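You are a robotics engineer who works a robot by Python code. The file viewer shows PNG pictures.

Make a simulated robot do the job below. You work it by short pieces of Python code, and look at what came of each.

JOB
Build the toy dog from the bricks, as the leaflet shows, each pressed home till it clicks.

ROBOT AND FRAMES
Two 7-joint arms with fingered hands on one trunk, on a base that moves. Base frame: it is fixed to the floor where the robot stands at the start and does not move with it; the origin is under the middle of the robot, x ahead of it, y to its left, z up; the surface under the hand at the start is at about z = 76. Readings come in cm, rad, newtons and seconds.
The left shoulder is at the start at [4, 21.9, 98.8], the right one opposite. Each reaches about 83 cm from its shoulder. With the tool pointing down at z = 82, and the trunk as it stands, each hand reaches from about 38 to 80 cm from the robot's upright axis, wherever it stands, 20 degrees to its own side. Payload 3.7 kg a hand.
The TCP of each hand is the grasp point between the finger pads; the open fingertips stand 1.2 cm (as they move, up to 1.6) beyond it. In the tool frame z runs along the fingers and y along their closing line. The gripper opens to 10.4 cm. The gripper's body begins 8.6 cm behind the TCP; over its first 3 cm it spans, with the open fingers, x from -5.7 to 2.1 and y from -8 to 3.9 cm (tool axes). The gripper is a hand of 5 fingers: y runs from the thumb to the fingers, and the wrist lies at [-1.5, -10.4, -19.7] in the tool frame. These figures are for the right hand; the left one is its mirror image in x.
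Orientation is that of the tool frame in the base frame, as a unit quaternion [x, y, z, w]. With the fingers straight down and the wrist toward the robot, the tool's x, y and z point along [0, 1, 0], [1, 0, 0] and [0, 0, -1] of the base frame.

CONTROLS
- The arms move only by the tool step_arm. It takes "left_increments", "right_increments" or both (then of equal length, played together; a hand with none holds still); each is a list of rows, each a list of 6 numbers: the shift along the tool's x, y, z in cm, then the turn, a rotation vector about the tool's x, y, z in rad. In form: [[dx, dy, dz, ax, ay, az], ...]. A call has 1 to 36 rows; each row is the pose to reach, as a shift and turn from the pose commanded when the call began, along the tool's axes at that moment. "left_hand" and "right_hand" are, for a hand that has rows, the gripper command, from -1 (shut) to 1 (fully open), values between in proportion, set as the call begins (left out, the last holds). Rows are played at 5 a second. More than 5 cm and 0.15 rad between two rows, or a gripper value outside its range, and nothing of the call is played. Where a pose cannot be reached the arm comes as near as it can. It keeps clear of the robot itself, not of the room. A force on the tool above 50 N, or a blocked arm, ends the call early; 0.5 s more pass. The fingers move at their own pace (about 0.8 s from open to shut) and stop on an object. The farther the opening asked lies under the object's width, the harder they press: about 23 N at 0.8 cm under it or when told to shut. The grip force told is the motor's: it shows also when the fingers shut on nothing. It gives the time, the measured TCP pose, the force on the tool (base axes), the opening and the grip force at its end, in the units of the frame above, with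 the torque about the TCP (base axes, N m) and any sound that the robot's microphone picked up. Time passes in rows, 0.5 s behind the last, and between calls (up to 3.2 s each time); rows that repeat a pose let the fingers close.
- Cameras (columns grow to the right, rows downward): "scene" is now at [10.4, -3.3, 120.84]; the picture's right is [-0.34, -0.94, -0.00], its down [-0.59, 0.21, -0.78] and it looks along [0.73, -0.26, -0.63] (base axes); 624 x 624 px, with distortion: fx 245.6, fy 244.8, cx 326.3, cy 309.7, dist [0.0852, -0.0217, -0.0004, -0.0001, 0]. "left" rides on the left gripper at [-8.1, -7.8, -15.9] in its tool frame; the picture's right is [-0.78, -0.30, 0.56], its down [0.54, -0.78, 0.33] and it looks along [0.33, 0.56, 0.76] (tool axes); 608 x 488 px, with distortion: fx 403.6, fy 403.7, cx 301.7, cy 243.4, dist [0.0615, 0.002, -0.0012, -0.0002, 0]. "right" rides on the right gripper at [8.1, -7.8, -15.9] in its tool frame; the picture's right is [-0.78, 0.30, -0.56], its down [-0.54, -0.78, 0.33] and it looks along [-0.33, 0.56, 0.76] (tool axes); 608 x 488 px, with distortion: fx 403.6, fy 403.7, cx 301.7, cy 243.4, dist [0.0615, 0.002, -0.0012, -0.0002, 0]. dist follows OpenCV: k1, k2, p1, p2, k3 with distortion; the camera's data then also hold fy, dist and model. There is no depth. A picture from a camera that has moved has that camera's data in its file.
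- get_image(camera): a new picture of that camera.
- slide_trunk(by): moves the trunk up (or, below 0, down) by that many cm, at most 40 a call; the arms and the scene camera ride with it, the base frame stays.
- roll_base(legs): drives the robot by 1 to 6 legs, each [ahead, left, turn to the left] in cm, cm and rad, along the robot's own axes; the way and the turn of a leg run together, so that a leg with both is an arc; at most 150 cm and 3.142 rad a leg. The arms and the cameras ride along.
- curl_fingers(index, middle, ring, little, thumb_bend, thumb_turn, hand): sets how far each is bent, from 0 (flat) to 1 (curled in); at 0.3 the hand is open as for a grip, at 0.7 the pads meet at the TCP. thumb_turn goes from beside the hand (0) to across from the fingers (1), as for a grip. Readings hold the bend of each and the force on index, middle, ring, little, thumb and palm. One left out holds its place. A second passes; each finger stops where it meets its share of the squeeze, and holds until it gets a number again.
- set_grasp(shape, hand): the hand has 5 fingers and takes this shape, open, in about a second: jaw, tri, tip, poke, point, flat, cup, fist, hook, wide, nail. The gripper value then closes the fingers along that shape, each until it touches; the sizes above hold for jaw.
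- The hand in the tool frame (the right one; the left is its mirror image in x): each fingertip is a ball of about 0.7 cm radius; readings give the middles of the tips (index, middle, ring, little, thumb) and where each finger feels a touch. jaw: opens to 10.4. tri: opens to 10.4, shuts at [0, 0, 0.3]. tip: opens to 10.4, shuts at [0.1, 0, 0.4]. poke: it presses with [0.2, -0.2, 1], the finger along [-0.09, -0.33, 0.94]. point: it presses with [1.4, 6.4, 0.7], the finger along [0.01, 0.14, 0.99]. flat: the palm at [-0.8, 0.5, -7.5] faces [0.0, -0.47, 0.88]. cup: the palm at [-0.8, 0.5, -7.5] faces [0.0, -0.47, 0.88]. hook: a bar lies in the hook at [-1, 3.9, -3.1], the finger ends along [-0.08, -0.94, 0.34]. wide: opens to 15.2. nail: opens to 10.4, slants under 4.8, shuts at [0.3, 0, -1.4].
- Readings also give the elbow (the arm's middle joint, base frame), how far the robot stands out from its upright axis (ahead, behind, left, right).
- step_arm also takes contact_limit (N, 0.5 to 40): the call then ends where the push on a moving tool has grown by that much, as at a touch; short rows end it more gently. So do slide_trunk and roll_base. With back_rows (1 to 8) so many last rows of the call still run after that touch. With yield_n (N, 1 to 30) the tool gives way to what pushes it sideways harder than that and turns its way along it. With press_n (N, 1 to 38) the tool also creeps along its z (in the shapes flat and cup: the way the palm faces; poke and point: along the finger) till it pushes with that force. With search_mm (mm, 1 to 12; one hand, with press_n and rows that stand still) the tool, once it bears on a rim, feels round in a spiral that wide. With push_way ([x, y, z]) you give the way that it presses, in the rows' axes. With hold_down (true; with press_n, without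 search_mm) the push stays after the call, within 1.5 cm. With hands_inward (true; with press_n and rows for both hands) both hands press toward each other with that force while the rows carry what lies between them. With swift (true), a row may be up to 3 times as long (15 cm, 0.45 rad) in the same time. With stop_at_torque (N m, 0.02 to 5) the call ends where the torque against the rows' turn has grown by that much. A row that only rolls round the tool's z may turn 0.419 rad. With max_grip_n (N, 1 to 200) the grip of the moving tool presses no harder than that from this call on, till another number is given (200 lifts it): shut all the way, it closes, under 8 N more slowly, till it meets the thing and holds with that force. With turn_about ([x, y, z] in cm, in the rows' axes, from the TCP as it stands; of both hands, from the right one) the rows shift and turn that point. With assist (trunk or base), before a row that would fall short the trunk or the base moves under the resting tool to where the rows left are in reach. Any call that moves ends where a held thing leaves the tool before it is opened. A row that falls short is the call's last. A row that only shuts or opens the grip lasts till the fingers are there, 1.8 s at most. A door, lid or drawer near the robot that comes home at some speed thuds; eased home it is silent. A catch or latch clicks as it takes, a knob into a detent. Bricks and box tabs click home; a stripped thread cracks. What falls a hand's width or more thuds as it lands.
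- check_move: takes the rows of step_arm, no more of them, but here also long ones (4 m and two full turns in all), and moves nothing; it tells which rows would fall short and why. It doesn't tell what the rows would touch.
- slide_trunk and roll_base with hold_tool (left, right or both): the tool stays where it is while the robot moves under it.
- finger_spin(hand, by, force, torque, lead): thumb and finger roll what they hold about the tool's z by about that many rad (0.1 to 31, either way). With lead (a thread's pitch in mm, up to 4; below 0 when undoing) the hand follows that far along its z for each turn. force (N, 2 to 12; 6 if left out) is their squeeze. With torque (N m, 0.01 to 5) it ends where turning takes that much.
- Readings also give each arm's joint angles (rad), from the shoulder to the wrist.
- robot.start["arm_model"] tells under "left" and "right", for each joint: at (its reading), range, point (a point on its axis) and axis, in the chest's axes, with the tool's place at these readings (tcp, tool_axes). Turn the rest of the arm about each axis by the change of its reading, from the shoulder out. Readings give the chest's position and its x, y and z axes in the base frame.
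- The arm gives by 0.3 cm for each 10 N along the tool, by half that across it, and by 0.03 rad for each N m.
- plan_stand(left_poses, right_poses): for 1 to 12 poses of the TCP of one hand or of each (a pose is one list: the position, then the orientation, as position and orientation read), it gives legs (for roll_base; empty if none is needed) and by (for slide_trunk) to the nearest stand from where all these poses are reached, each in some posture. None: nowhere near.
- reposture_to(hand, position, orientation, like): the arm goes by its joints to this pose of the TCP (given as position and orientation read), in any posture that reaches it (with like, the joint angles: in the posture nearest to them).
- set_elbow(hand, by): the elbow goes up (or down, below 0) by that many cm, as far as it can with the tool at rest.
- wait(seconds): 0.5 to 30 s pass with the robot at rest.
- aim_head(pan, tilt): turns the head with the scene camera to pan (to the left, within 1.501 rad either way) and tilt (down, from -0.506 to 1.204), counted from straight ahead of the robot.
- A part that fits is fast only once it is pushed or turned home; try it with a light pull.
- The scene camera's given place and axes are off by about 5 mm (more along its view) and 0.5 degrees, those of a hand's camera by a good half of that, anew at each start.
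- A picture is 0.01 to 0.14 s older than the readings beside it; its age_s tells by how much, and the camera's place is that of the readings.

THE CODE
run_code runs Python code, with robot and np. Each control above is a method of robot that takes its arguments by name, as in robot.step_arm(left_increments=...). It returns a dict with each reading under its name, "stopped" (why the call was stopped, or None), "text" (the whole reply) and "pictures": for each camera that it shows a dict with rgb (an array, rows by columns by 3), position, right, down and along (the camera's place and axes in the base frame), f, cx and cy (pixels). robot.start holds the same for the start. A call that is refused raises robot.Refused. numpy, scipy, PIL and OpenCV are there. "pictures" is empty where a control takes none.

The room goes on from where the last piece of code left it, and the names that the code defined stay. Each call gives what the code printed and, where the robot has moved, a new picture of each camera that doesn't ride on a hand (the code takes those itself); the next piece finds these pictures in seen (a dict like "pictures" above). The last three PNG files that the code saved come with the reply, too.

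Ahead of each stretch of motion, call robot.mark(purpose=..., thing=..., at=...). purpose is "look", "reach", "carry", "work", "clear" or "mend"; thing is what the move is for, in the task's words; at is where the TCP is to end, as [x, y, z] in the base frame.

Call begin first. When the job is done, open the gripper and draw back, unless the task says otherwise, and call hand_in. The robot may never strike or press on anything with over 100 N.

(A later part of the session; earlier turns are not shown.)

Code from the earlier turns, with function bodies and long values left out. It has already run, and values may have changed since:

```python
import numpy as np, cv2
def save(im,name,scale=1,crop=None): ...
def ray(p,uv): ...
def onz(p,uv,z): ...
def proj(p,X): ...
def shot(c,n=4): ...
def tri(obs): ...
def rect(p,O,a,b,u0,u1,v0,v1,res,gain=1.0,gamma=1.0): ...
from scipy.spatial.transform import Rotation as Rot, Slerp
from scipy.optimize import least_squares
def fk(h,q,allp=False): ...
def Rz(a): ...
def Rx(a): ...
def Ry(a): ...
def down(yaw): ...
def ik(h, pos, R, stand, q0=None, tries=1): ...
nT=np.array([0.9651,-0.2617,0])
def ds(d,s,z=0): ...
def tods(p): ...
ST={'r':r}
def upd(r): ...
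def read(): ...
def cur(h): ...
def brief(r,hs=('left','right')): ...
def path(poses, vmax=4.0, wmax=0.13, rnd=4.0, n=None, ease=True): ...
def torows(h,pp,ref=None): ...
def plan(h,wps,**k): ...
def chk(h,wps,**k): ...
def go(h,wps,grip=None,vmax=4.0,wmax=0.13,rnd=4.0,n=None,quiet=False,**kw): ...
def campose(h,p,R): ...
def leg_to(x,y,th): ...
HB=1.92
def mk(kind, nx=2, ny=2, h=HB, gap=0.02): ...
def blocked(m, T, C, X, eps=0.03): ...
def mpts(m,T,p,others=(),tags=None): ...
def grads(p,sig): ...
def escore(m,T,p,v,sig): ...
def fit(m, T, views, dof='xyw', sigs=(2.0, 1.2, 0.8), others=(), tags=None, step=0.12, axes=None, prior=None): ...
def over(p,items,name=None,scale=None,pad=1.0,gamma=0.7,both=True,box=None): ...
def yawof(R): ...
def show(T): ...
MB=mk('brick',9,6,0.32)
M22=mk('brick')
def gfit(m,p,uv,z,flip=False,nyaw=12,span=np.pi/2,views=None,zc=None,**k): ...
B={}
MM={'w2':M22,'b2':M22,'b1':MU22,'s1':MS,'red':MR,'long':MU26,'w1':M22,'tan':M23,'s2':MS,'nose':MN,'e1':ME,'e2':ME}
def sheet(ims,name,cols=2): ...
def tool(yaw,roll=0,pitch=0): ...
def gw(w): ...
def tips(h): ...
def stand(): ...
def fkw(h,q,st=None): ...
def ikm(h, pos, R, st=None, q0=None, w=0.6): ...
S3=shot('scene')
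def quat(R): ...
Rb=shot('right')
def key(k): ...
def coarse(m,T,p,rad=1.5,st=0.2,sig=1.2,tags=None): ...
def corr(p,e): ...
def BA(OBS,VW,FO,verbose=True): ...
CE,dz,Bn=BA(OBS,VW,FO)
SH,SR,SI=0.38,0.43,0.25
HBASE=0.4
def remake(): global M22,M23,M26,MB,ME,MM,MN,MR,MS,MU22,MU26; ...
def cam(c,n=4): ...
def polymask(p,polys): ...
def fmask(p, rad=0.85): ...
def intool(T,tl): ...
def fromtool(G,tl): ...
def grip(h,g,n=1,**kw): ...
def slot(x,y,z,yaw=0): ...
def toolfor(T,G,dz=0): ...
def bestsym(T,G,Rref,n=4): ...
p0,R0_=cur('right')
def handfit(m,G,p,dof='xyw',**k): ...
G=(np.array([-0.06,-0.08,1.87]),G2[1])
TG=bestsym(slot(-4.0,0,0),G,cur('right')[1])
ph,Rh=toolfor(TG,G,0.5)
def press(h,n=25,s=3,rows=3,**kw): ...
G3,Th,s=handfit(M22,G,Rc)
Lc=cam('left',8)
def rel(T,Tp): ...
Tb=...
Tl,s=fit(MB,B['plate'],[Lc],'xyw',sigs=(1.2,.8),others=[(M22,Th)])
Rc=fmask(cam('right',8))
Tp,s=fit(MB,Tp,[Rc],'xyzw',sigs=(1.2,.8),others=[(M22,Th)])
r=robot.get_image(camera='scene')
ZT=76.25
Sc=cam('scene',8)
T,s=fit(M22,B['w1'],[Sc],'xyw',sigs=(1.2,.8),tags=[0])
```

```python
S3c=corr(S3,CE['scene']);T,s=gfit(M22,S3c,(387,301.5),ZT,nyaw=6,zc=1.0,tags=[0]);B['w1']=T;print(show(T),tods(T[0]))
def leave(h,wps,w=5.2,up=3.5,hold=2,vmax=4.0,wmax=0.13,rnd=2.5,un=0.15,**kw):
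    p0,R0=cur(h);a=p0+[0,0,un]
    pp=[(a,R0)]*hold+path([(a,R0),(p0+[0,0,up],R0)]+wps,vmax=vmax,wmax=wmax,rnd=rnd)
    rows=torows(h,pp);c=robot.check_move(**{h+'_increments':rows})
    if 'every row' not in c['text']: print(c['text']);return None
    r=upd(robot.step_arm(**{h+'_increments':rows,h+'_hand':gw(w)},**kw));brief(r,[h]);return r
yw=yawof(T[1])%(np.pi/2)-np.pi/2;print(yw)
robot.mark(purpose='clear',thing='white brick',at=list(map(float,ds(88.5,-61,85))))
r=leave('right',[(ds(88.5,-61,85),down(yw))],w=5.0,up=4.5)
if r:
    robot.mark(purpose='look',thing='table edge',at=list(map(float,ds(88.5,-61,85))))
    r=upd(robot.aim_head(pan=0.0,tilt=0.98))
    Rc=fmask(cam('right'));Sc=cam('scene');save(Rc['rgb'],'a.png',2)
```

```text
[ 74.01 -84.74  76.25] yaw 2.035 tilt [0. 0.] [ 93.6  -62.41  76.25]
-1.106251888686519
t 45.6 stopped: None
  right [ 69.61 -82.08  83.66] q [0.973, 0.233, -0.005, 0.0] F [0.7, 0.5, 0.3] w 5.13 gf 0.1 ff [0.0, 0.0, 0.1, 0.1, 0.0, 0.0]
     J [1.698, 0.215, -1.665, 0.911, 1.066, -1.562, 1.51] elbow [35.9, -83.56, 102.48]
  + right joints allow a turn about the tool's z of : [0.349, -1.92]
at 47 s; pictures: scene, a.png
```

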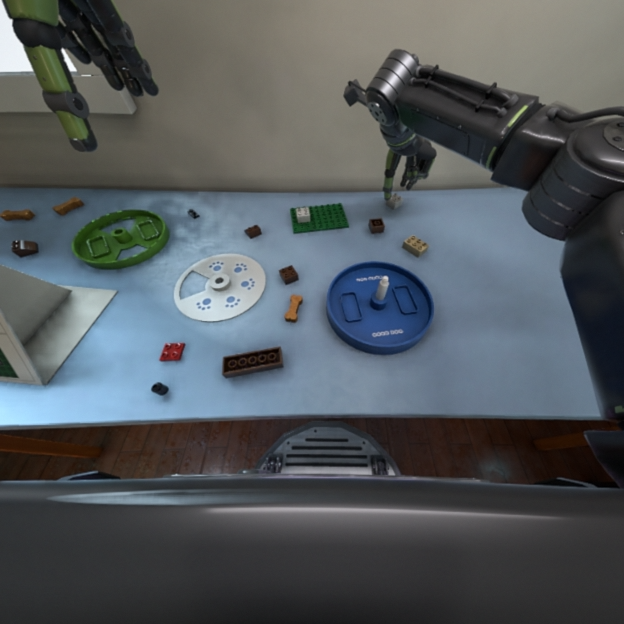

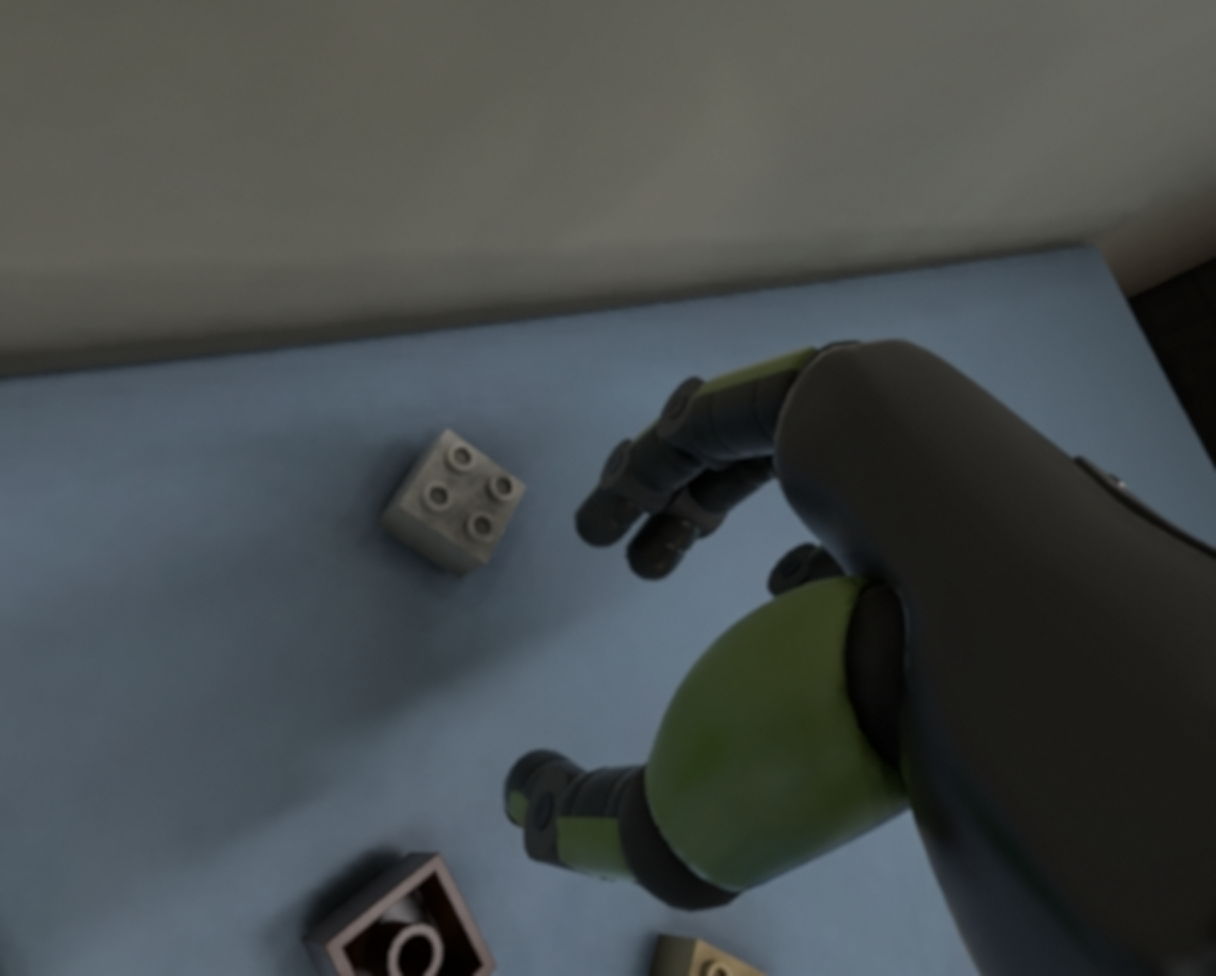

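```python
print('chest tangent at z=72..76',tods(onz(Sc,(326,476),76)[0]),tods(onz(Sc,(326,476),72)[0]),'cam',tods(Sc['position']))
print('edge',[tods(onz(Sc,u,ZT)[0]) for u in[(150,414.5),(326,414.5),(550,414.5)]])
print('back',[tods(onz(Rc,u,ZT)[0]) for u in[(10,189),(250,162),(450,134)]])
T=coarse(M22,B['w1'],Rc,rad=.8,st=.1);T,s=fit(M22,T,[Rc],'xyw',sigs=(1.2,.8));print(show(T),tods(T[0]));B['w1']=T
Lc=cam('left');Tl,s=fit(MB,B['plate'],[Lc],'xyw',sigs=(1.2,.8),others=[(M22,slot(-4,0,0))]);print('plate L',show(Tl))
sheet([over(Rc,[(M22,T)],scale=4),over(Lc,[(M22,(Tl[0]+Tl[1]@[-4,0,HBASE],Tl[1])),(MB,Tl)],scale=4,pad=.2)],'a.png',1)
print(ST['r']['robot x, y, heading'],ST['r']['chest position'])
```

```text
chest tangent at z=72..76 [ 31.99 -44.04  76.  ] [ 32.   -44.03  72.  ] cam [ 31.93 -44.11 117.4 ]
edge [array([ 40.13, -17.44,  76.25]), array([ 39.59, -44.06,  76.25]), array([ 40.12, -77.56,  76.25])]
back [array([100.12, -53.1 ,  76.25]), array([100.25, -67.61,  76.25]), array([100.83, -97.17,  76.25])]
[ 74.4  -84.95  76.25] yaw 1.971 tilt [0. 0.] [ 94.04 -62.52  76.25]
plate L [ 73.92 -63.66  76.25] yaw -1.669 tilt [0. 0.]
[9.71, -47.91, -0.276] [9.62, -48.06, 98.82]
at 47 s; pictures: a.png
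```

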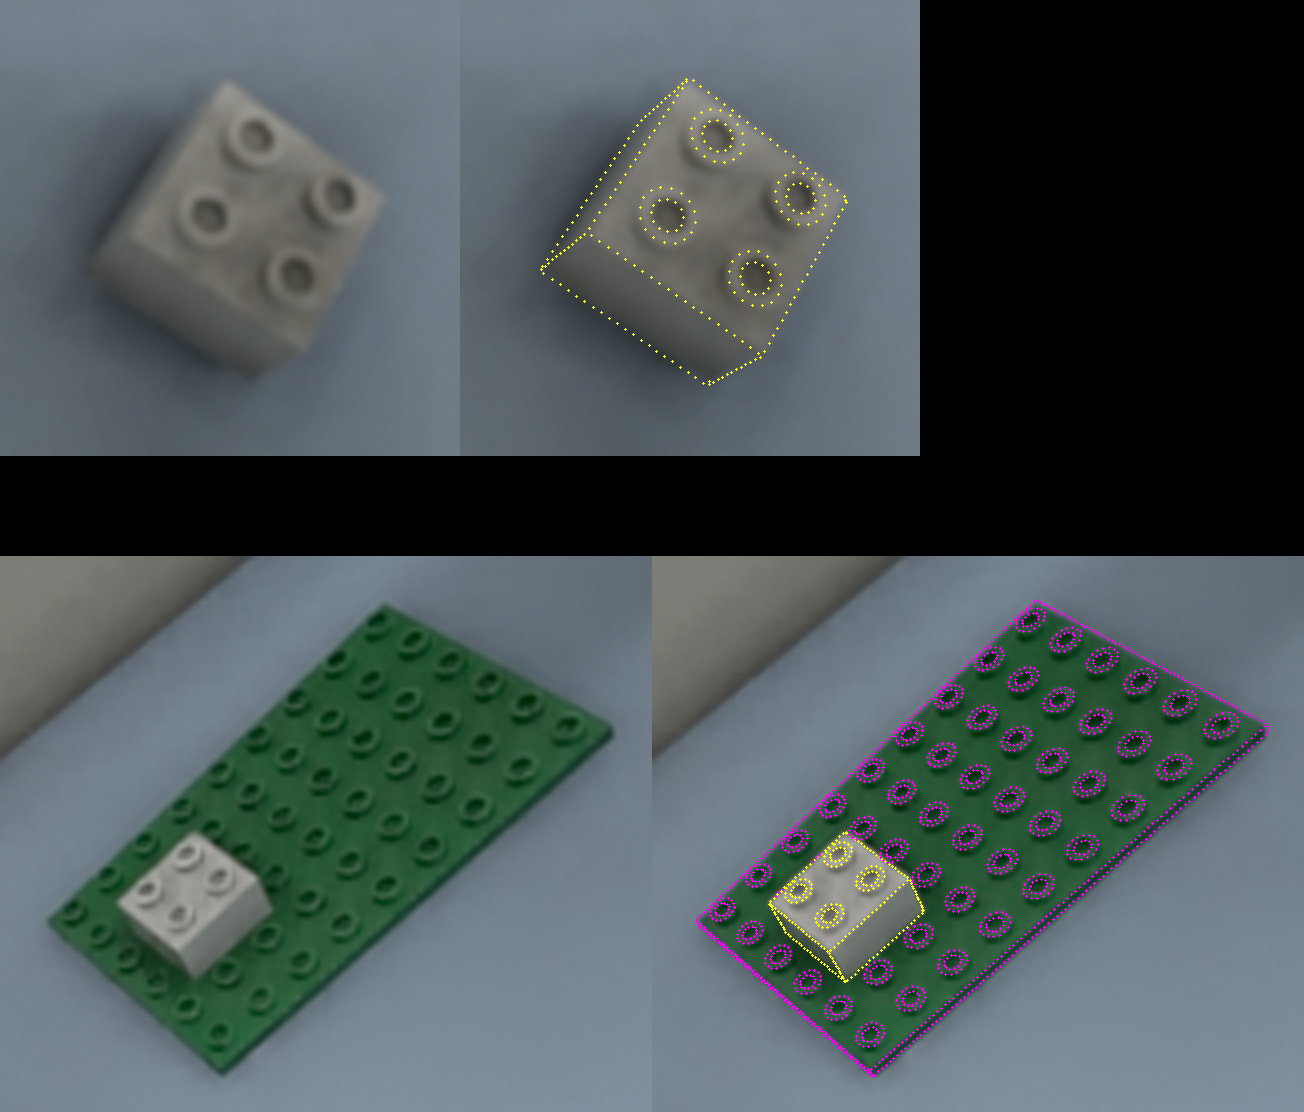

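```python
robot.mark(purpose='reach',thing='white brick',at=[74.4,-84.95,78.07])
r=upd(robot.roll_base(legs=[[3.3,0,0]]));print(r['stopped'],r['robot x, y, heading'],tods(np.r_[r['robot x, y, heading'][:2],0]),r['time'])
def look(h,k,dof='xyw',rad=.5,tags=None,others=()):
    p=fmask(cam(h));T=coarse(MM[k],B[k],p,rad=rad,st=.1,tags=tags);T,s=fit(MM[k],T,[p],dof,sigs=(1.2,.8),tags=tags,others=others)
    print(k,show(T),'score %.3f'%s,'moved',T[0]-B[k][0],'in tool',intool(T,cur(h))[0]);return p,T
p,T=look('right','w1');B['w1']=T
yw=yawof(T[1])-np.pi;c=np.r_[T[0][:2],0]+down(yw)@[0.05,0.12,0]
wp=[(c+[0,0,81.2],down(yw)),(c+[0,0,ZT+1.82],down(yw))]
ck=chk('right',wp,vmax=1.8,rnd=1.2)
if 'every row' in ck['text'] and np.linalg.norm(T[0][:2]-[74.4,-84.95])<0.5:
    r=go('right',wp,vmax=1.8,rnd=1.2)
    p,T=look('right','w1');over(p,[(M22,T)],'a.png',scale=3,pad=3);
```

```text
None [12.59, -48.92, -0.277] [ 24.95 -43.92   0.  ] 48.1
w1 [ 74.25 -84.81  76.25] yaw 1.987 tilt [0. 0.] score 0.167 moved [-0.15  0.15  0.  ] in tool [0.25 2.24 7.18]
6 rows: every row is in reach
right fingertips at the last pose, as now bent (base frame): [[76.2, -87.6, 77.8], [74.7, -88.3, 77.8], [71.5, -85.2, 83.8], [70.5, -85.6, 84.3], [72.8, -81.9, 77.9]]
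t 49.8 stopped: None
  right [ 74.12 -84.96  78.1 ] q [0.979, 0.206, 0.0, 0.001] F [-0.6, -0.6, 0.0] w 5.13 gf 0.1 ff [0.1, 0.0, 0.0, 0.1, 0.0, 0.0]
     J [1.595, 0.175, -1.674, 0.771, 1.012, -1.47, 1.525] elbow [39.92, -82.84, 99.39]
  + right joints allow a turn about the tool's z of : [0.175, -1.92]
w1 [ 74.47 -85.08  76.25] yaw 1.997 tilt [0. 0.] score 0.162 moved [ 0.22 -0.28  0.  ] in tool [0.27 0.25 1.85]
a.png box 162 199 397 437 scale 3
at 50 s; pictures: scene, a.png
```

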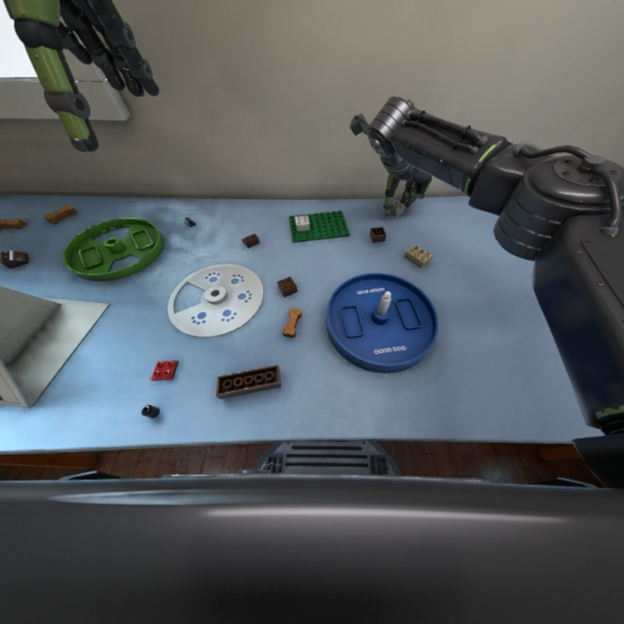

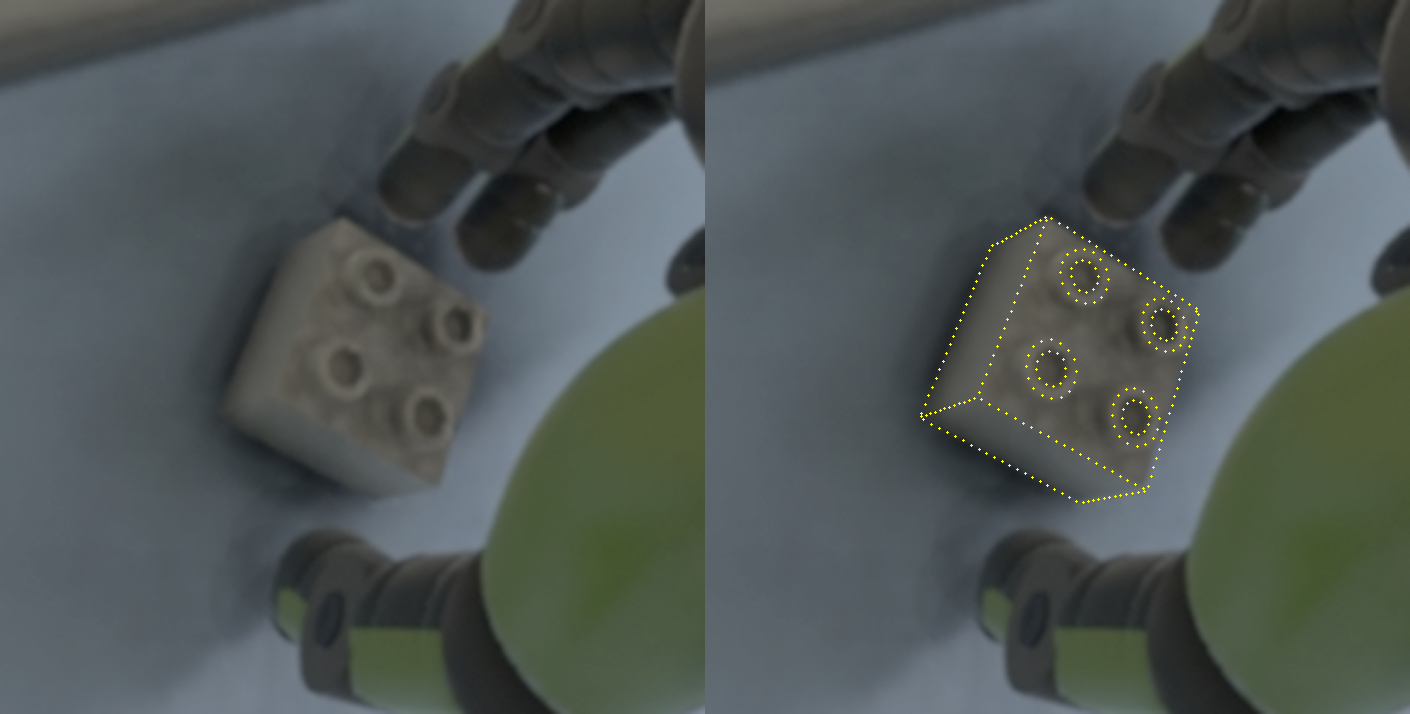

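```python
def close(h,shift=(0,0,0),g=-1,**kw):
    r=upd(robot.step_arm(**{h+'_increments':[list(map(float,shift))+[0,0,0]],h+'_hand':g},**kw));brief(r,[h]);return r
def tcen(h):
    t=ST['r'].get(h+'_touch');f=[x for x in t[:2] if x is not None]
    return (np.mean([x[1] for x in f])+t[4][1])/2
r=close('right',(0.25,0.3,0))
p=fmask(cam('right'));T2,s=fit(M22,T,[p],'xyw',sigs=(1.5,.8));G=intool(T2,cur('right'));print('G',G[0],yawof(G[1]),'touch centre',tcen('right'))
TG=bestsym(slot(2.4,0,0),G,down(-0.1));ph,Rh=toolfor(TG,G,1.0)
robot.mark(purpose='carry',thing='white brick',at=list(map(float,toolfor(TG,G)[0])))
p0,R0_=cur('right')
wp=[(p0+[0,0,4.0]-nT*0.8,R0_),(ph+[0,0,3.0],Rh),(ph,Rh)]
c=chk('right',wp,vmax=3,rnd=2.5)
BUILT=[('w2',M22,(-4,0,0),0)]
def built(Tp=None):
    Tp=Tp or B['plate'];return [(m,(Tp[0]+Tp[1]@[x,y,HBASE+z],Tp[1]@Rz(w))) for _,m,(x,y,z),w in BUILT]
def survey(h,m,G,name='a.png',dof='xyzw',hd='xyw'):
    p=fmask(cam(h,6));G2,Th,s=handfit(m,G,p,hd)
    print('in hand',G2[0],'yaw %.3f'%yawof(G2[1]),'was',G[0],'touch %.2f'%tcen(h))
    T=coarse(MB,B['plate'],p,rad=.4,st=.1);T,s=fit(MB,T,[p],dof,sigs=(1.2,.8),others=[(m,Th)]+built(T));print('plate',show(T),round(s,3))
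    over(p,[(m,Th),(MB,T)]+built(T),name,scale=3,pad=.1);return p,G2,T
if 'every row' in c['text'] and r['right_gripper_force']>15:
    r=go('right',wp,vmax=3,rnd=2.5)
    p,G2,Tp=survey('right',M22,G)
```

```text
t 50.4 stopped: None
  right [ 74.38 -85.16  78.18] q [0.979, 0.206, 0.0, 0.0] F [0.5, 0.3, -0.1] w 4.09 gf 0.0 ff [0.0, 0.1, 0.1, 0.0, 0.0, 0.0]
     J [1.593, 0.161, -1.67, 0.737, 1.014, -1.461, 1.506] elbow [39.85, -82.67, 99.57]
  + right joints allow a turn about the tool's z of : [0.175, -1.745]
Traceback (most recent call last):
  File "code34", line 8, in <module>
    p=fmask(cam('right'));T2,s=fit(M22,T,[p],'xyw',sigs=(1.5,.8));G=intool(T2,cur('right'));print('G',G[0],yawof(G[1]),'touch centre',tcen('right'))
                                                                                                                                      ~~~~^^^^^^^^^
  File "code34", line 5, in tcen
    t=ST['r'].get(h+'_touch');f=[x for x in t[:2] if x is not None]
                                            ~^^^^
TypeError: 'NoneType' object is not subscriptable
at 51 s; pictures: scene
```

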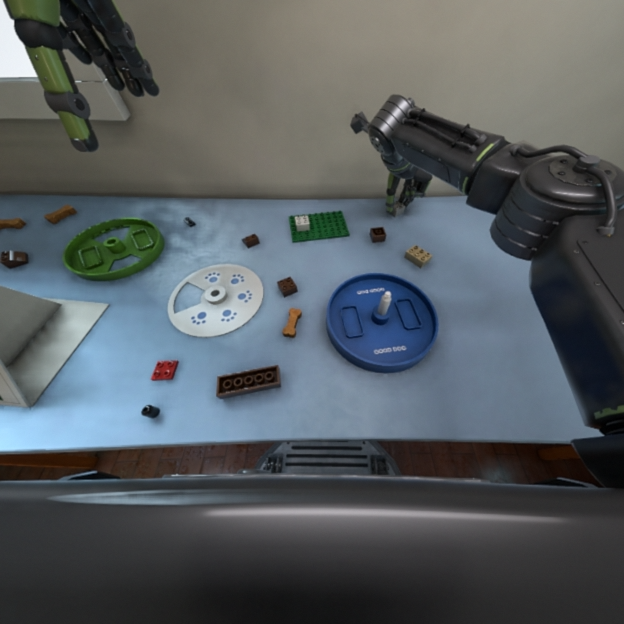

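```python
r=close('right')
p=fmask(cam('right'));T2,s=fit(M22,T,[p],'xyw',sigs=(1.5,.8));G=intool(T2,cur('right'));print('G',G[0],yawof(G[1]),'touch centre',tcen('right'))
TG=bestsym(slot(2.4,0,0),G,down(-0.1));ph,Rh=toolfor(TG,G,1.0)
robot.mark(purpose='carry',thing='white brick',at=list(map(float,toolfor(TG,G)[0])))
p0,R0_=cur('right')
wp=[(p0+[0,0,4.0]-nT*0.8,R0_),(ph+[0,0,3.0],Rh),(ph,Rh)]
c=chk('right',wp,vmax=3,rnd=2.5)
BUILT=[('w2',M22,(-4,0,0),0)]
def built(Tp=None):
    Tp=Tp or B['plate'];return [(m,(Tp[0]+Tp[1]@[x,y,HBASE+z],Tp[1]@Rz(w))) for _,m,(x,y,z),w in BUILT]
def survey(h,m,G,name='a.png',dof='xyzw',hd='xyw'):
    p=fmask(cam(h,6));G2,Th,s=handfit(m,G,p,hd)
    print('in hand',G2[0],'yaw %.3f'%yawof(G2[1]),'was',G[0],'touch %.2f'%tcen(h))
    T=coarse(MB,B['plate'],p,rad=.4,st=.1);T,s=fit(MB,T,[p],dof,sigs=(1.2,.8),others=[(m,Th)]+built(T));print('plate',show(T),round(s,3))
    over(p,[(m,Th),(MB,T)]+built(T),name,scale=3,pad=.1);return p,G2,T
if 'every row' in c['text'] and r['right_gripper_force']>15:
    r=go('right',wp,vmax=3,rnd=2.5)
    p,G2,Tp=survey('right',M22,G)
```

```text
t 51.5 stopped: None
  right [ 74.37 -85.08  78.29] q [0.979, 0.206, 0.0, 0.001] F [1.0, -0.1, 1.3] w 2.71 gf 23.1 ff [10.6, 10.5, 0.0, 0.0, 20.6, 0.1]
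     J [1.595, 0.161, -1.67, 0.737, 1.014, -1.461, 1.506] elbow [40.04, -82.78, 99.06]
  + left_mean force : [0.25, -0.02, 0.1]
  + right_mean force : [0.38, -0.23, 0.54]
  + right_touch : [[0.77, 1.54, 0.38], [-0.94, 1.56, 0.36], None, None, [0.06, -1.61, 0.42]]
  + right joints allow a turn about the tool's z of : [0.175, -1.745]
G [ 0.1  -0.04  2.04] -1.544476489371823 touch centre -0.030000000000000027
13 rows: every row is in reach
right fingertips at the last pose, as now bent (base frame): [[76.2, -65.5, 79.2], [76.1, -67.2, 79.2], [73.2, -68.6, 85.5], [73.0, -69.7, 86.1], [72.1, -66.0, 79.3]]
t 54.5 stopped: None
  right [ 74.28 -66.11  80.24] q [0.731, 0.682, 0.003, 0.002] F [0.1, -1.1, 8.6] w 1.9 gf 23.1 ff [7.2, 9.9, 0.0, 0.0, 38.0, 0.0]
     J [1.627, 0.199, -1.62, 1.161, 1.155, -1.098, 0.871] elbow [39.4, -84.0, 100.0]
  + right_touch : [[0.82, 1.05, 0.43], [-0.79, 1.12, 0.66], None, None, [0.02, -1.52, 0.88]]
  + right joints allow a turn about the tool's z of : [1.222, -1.222]
in hand [ 0.22 -0.31  2.04] yaw -1.485 was [ 0.1  -0.04  2.04] touch -0.22
plate [ 74.19 -63.68  76.13] yaw -1.666 tilt [0. 0.] 0.206
a.png box 0 161 355 485 scale 3
at 54 s; pictures: scene
```

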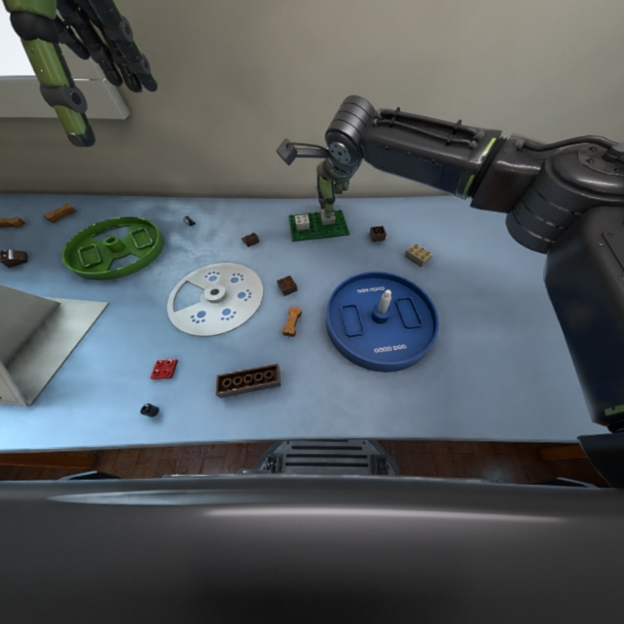

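```python
Lc=cam('left')
save(((p['rgb']/255.)**0.65*255).astype(np.uint8),'c.png',6,(200,230,380,420))
save(((Lc['rgb']/255.)**0.65*255).astype(np.uint8),'d.png',6,(420,50,600,220))
print(tips('right'))
```

```text
[[ 0.87  1.42  0.17]
 [-0.88  1.5   0.34]
 [-2.46 -0.39 -6.59]
 [-3.72 -0.64 -7.06]
 [ 0.19 -1.38  0.24]]
at 54 s; pictures: c.png, d.png
```

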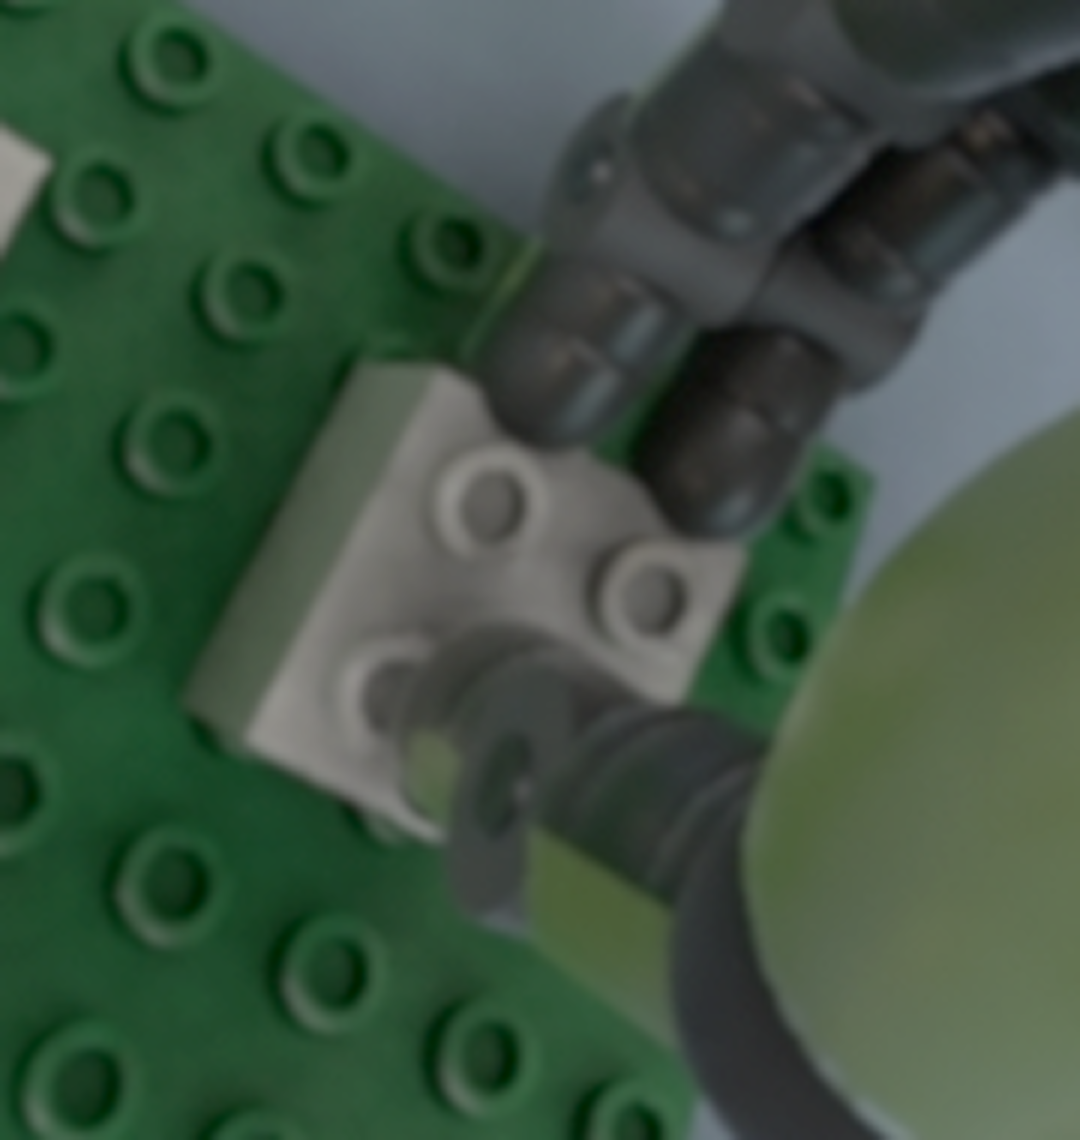

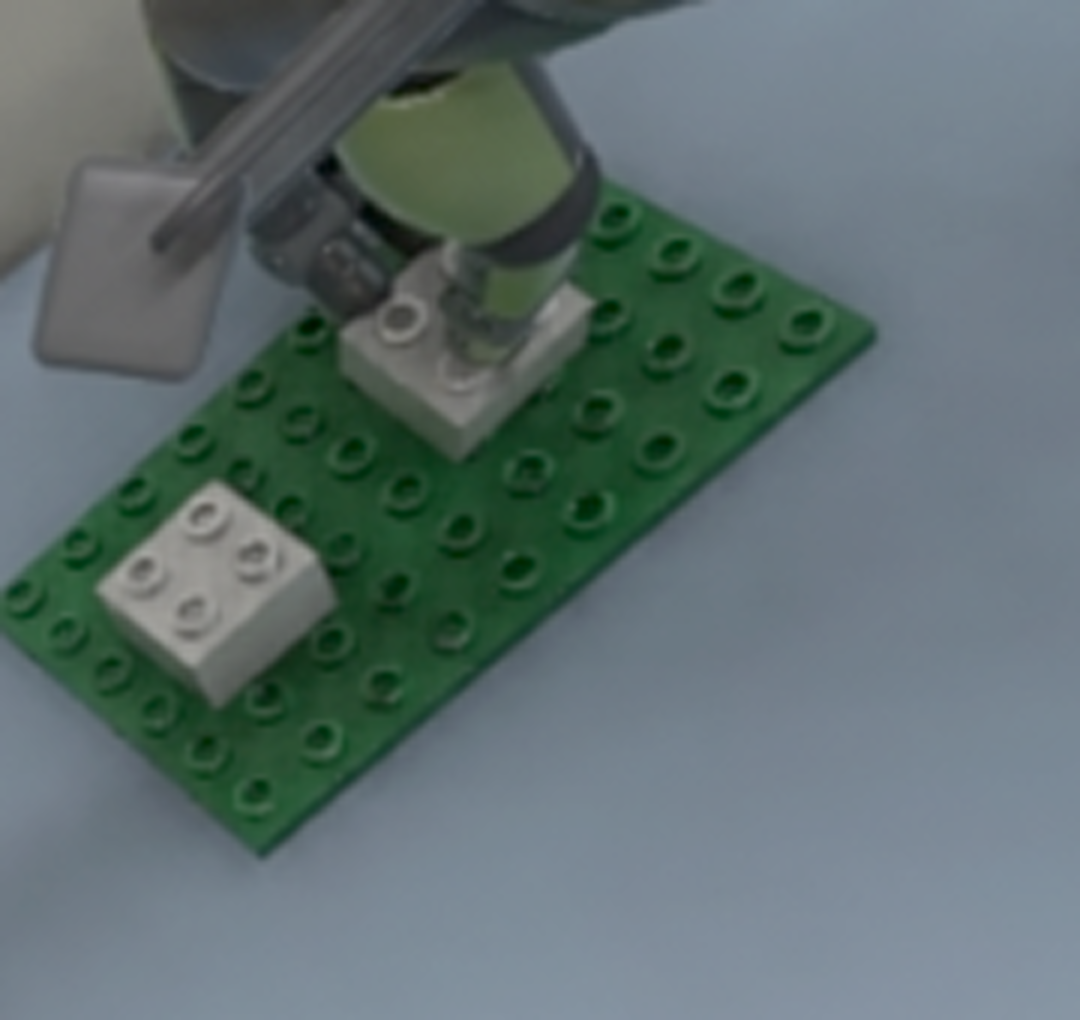

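```python
Tp0=B['plate']
def pnp(m_pts,obs,T0):
    def f(x):
        T=(T0[0]+x[:3],Rot.from_rotvec(x[3:]).as_matrix()@T0[1])
        return np.concatenate([proj(p,T[0]+T[1]@np.array(X))[0]-np.array(uv) for p,X,uv in obs])
    s=least_squares(f,np.zeros(6));x=s.x;print('pnp rms',np.sqrt(np.mean(s.fun**2)))
    return (T0[0]+x[:3],Rot.from_rotvec(x[3:]).as_matrix()@T0[1])
a=1.58
cR=lambda x,y:(200+x/6-.5,230+y/6-.5);cL=lambda x,y:(420+x/6-.5,50+y/6-.5)
obs=[(p,(-a,a,HB),cR(440,365)),(p,(-a,-a,HB),cR(243,745)),(p,(-a,a,0),cR(360,360)),(p,(-a,-a,0),cR(185,705)),(p,(-.8,.8,HB+SH),cR(490,505)),(p,(.8,.8,HB+SH),cR(652,598)),
     (Lc,(-a,a,HB),cL(340,330)),(Lc,(-a,-a,HB),cL(452,425)),(Lc,(a,-a,HB),cL(598,303)),(Lc,(-a,-a,0),cL(458,460)),(Lc,(-.8,.8,HB+SH),cL(400,318))]
Tw=pnp(None,obs,slot(2.4,0,0.5));print(show(rel(Tw,Tp0)),intool(Tw,cur('right'))[0])
for c in[(-a,-a,0),(a,-a,0),(-a,a,0),(a,a,0),(-a,-a,HB),(-a,a,HB)]: print(c,rel((Tw[0]+Tw[1]@c,Tw[1]),Tp0)[0])
for t in tips('right')[[0,1,4]]: print(rel((cur('right')[0]+cur('right')[1]@t,np.eye(3)),Tp0)[0])
```

```text
pnp rms 0.8407292470593611
[2.63 0.56 0.58] yaw 0.036 tilt [-0.02 -0.32] [-0.2   0.21  3.01]
(-1.58, -1.58, 0) [ 1.12 -0.99  0.02]
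(1.58, -1.58, 0) [ 4.28 -0.88  0.13]
(-1.58, 1.58, 0) [0.98 2.   1.04]
(1.58, 1.58, 0) [4.14 2.11 1.14]
(-1.58, -1.58, 1.92) [ 1.09 -1.61  1.84]
(-1.58, 1.58, 1.92) [0.95 1.38 2.86]
[1.53 1.71 3.43]
[3.28 1.84 3.26]
[ 2.29 -1.06  3.34]
at 54 s; pictures: none, as the robot has not moved
```

```python
robot.mark(purpose='mend',thing='white brick',at=[74.3,-66.1,80.6])
r=upd(robot.step_arm(right_increments=[[0,0,-0.6,0,0,0],[0,0,-0.9,0,0,0],[0,0,-0.9,0,0,0]],right_hand=gw(5.2)));brief(r,['right'])
p=fmask(cam('right'));Lc=cam('left')
save(((p['rgb']/255.)**0.65*255).astype(np.uint8),'c.png',5,(180,230,380,440))
save(((Lc['rgb']/255.)**0.65*255).astype(np.uint8),'d.png',5,(420,50,600,220))
```

```text
t 55.5 stopped: None
  right [ 74.18 -66.17  80.46] q [0.731, 0.683, 0.002, 0.001] F [-0.5, 0.1, -0.3] w 5.09 gf 0.1 ff [0.0, 0.0, 0.0, 0.1, 0.0, 0.0]
     J [1.632, 0.204, -1.614, 1.168, 1.159, -1.108, 0.871] elbow [39.38, -84.14, 100.49]
  + right joints allow a turn about the tool's z of : [1.222, -1.222]
at 55 s; pictures: scene, c.png, d.png
```

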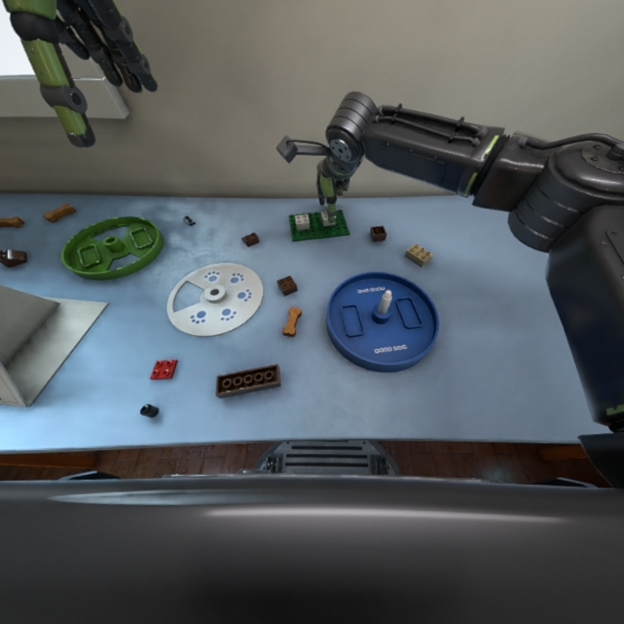

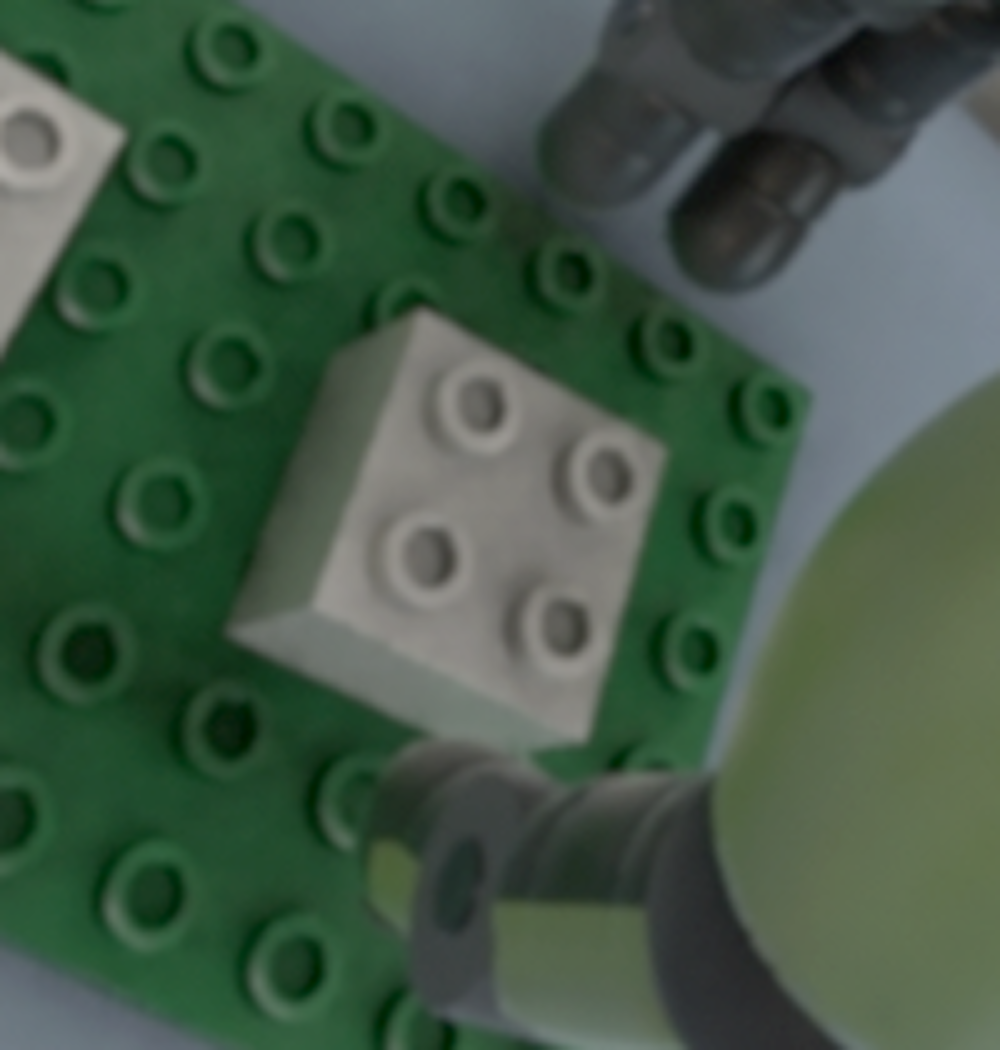

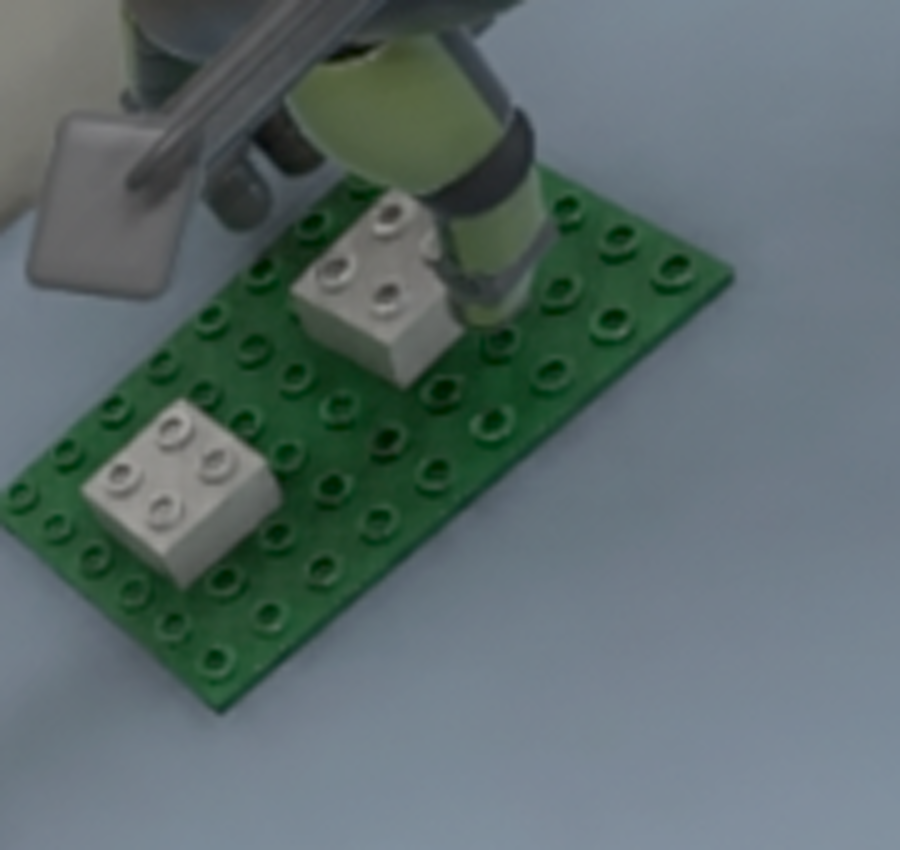

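```python
Tp,s=fit(MB,B['plate'],[p],'xyzw',sigs=(1.2,.8),others=[(M22,slot(2.4,0,.2))]+built());print('plate',show(Tp))
for dz in(0,.15,.3,.4):
    T0=(Tp[0]+Tp[1]@[2.45,0.1,HBASE+dz],Tp[1])
    T,s=fit(M22,T0,[p],'xyuvw',sigs=(2,1.2,.8));print(dz,show(rel(T,Tp)),round(s,4),'tool',intool(T,cur('right'))[0])
    if dz==.15:Tb=T
over(p,[(M22,Tb),(MB,Tp)],'a.png',scale=5,box=(200,255,365,420),gamma=.6);
```

```text
plate [ 74.35 -63.81  76.2 ] yaw -1.665 tilt [0. 0.]
0 [2.82 0.24 0.  ] yaw 0.055 tilt [-0.01 -0.01] 0.2292 tool [-0.47  0.15  3.86]
0.15 [2.74 0.18 0.15] yaw 0.057 tilt [-0.01 -0.01] 0.2376 tool [-0.39  0.1   3.71]
0.3 [2.67 0.12 0.3 ] yaw 0.057 tilt [-0.01 -0.01] 0.244 tool [-0.32  0.04  3.56]
0.4 [2.63 0.09 0.4 ] yaw 0.057 tilt [-0.01 -0.01] 0.247 tool [-0.27  0.01  3.46]
a.png box 200 255 365 420 scale 5
at 55 s; pictures: a.png
```

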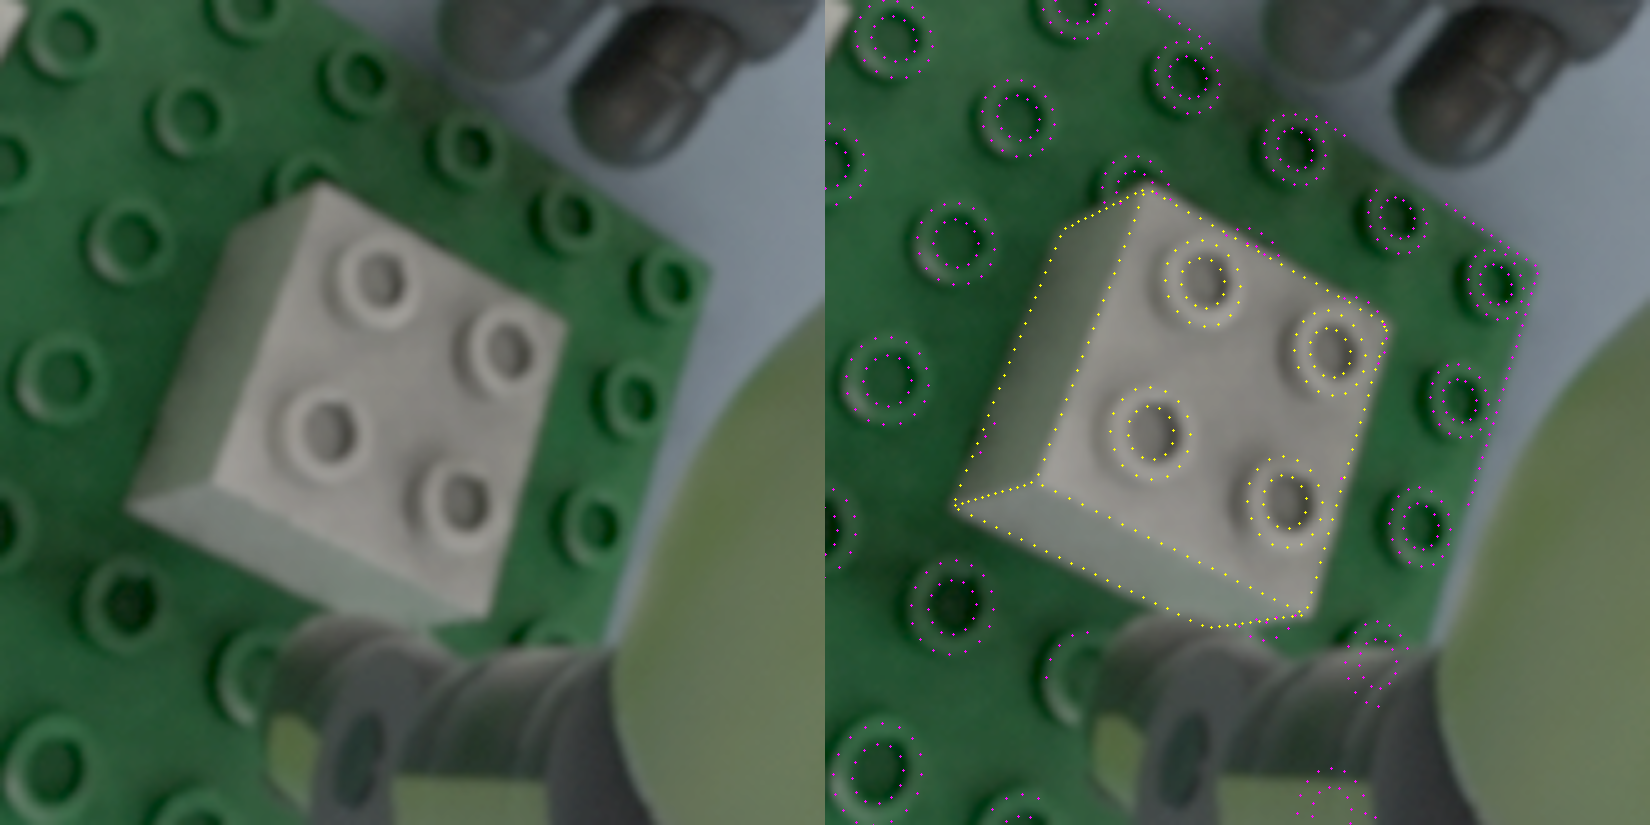

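```python
B['plate']=Tp;B['w1']=T
yw=yawof(T[1])+np.pi/2;c=np.r_[T[0][:2],T[0][2]+1.62]+down(yw)@[0.05,0.1,0]
robot.mark(purpose='mend',thing='white brick',at=list(map(float,c)))
r=go('right',[(c,down(yw))],n=3)
p,T=look('right','w1',rad=.2)
r=close('right')
p=fmask(cam('right'));T2,s=fit(M22,T,[p],'xyw',sigs=(1.5,.8));G=intool(T2,cur('right'));print('G',G[0],yawof(G[1]),'touch centre',tcen('right'))
p,G2,Tp=survey('right',M22,G);print(show(rel(fromtool(G2,cur('right')),Tp)))
```

```text
t 56.7 stopped: None
  right [ 74.26 -66.3   78.53] q [0.721, 0.693, -0.001, -0.001] F [-0.9, 0.6, -0.3] w 5.19 gf 0.1 ff [0.0, 0.1, 0.0, 0.0, 0.0, 0.0]
     J [1.597, 0.208, -1.618, 1.159, 1.147, -1.072, 0.836] elbow [39.6, -84.21, 99.2]
  + right joints allow a turn about the tool's z of : [1.222, -1.047]
w1 [ 74.05 -66.32  77.  ] yaw -1.620 tilt [-0.01  0.01] score 0.238 moved [-0.14  0.12  0.  ] in tool [-0.03 -0.2   1.53]
t 58.2 stopped: None
  right [ 74.24 -66.33  78.51] q [0.721, 0.693, -0.001, -0.001] F [0.4, -0.9, -0.6] w 2.76 gf 23.3 ff [7.3, 6.8, 0.0, 0.1, 14.1, 0.0]
     J [1.595, 0.209, -1.618, 1.159, 1.147, -1.072, 0.838] elbow [39.6, -84.21, 99.2]
  + left_mean force : [-0.01, -0.09, 0.24]
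  + right_mean force : [-0.07, -0.07, 0.06]
  + right_touch : [[1.0, 1.42, 0.32], [-0.95, 1.45, 0.34], None, None, [-0.03, -1.71, 0.31]]
  + right joints allow a turn about the tool's z of : [1.222, -1.047]
G [-0.02  0.01  1.51] -3.1272744716997383 touch centre -0.13749999999999996
in hand [-0.02  0.02  1.51] yaw -3.128 was [-0.02  0.01  1.51] touch -0.14
plate [ 74.23 -63.71  76.15] yaw -1.666 tilt [0. 0.] 0.205
a.png box 0 138 371 488 scale 3
[2.63 0.28 0.45] yaw 0.042 tilt [-0.01 -0.01]
at 58 s; pictures: scene
```

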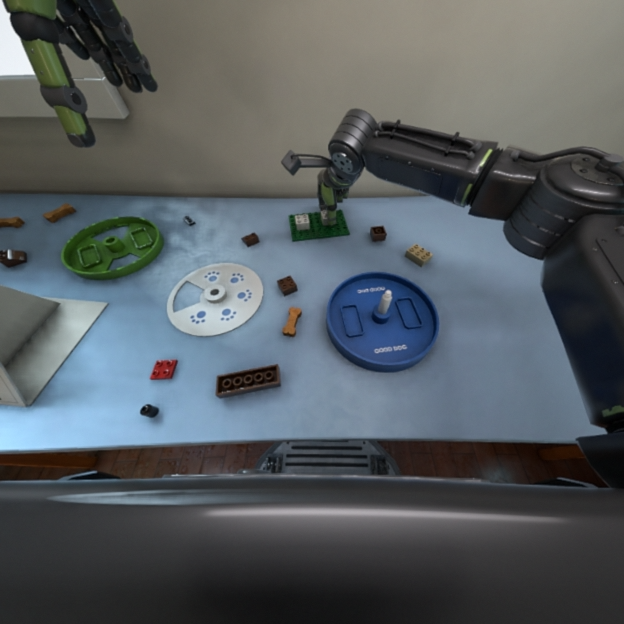

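```python
B['plate']=Tp
T0=(Tp[0]+Tp[1]@[2.65,0.3,HBASE+0.38],Tp[1]@Rz(0.042));T,s=fit(M22,T0,[p],'xyw',sigs=(1.2,.8));print(show(rel(T,Tp)));G=intool(T,cur('right'))
TG=slot(2.4,0,0);ph,Rh=toolfor(TG,G,0.5);p0,R0_=cur('right')
robot.mark(purpose='carry',thing='white brick',at=list(map(float,toolfor(TG,G)[0])))
r=upd(robot.step_arm(right_increments=torows('right',[(p0+[0,0,.3],R0_),(ph+[0,0,.15],Rh),(ph,Rh)])));brief(r,['right'])
p,G2,Tp=survey('right',M22,G,name='b.png');print(show(rel(fromtool(G2,cur('right')),Tp)))
```

```text
[2.64 0.29 0.38] yaw 0.043 tilt [0. 0.]
t 59.3 stopped: None
  right [ 74.01 -66.16  78.64] q [0.735, 0.678, -0.002, -0.001] F [0.1, -0.1, -0.7] w 2.31 gf 23.3 ff [10.7, 10.7, 0.1, 0.1, 21.2, 0.0]
     J [1.602, 0.202, -1.621, 1.175, 1.126, -1.101, 0.899] elbow [39.52, -84.02, 99.54]
  + right_touch : [[0.89, 1.43, 0.36], [-0.76, 1.42, 0.37], None, None, [-0.02, -1.73, 0.24]]
  + right joints allow a turn about the tool's z of : [1.222, -1.222]
in hand [0.03 0.15 1.58] yaw 3.136 was [-0.03  0.03  1.58] touch -0.15
plate [ 74.39 -63.67  76.17] yaw -1.665 tilt [0. 0.] 0.203
b.png box 0 141 371 480 scale 3
[2.48 0.01 0.49] yaw 0.019 tilt [-0.  0.]
at 59 s; pictures: scene
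```

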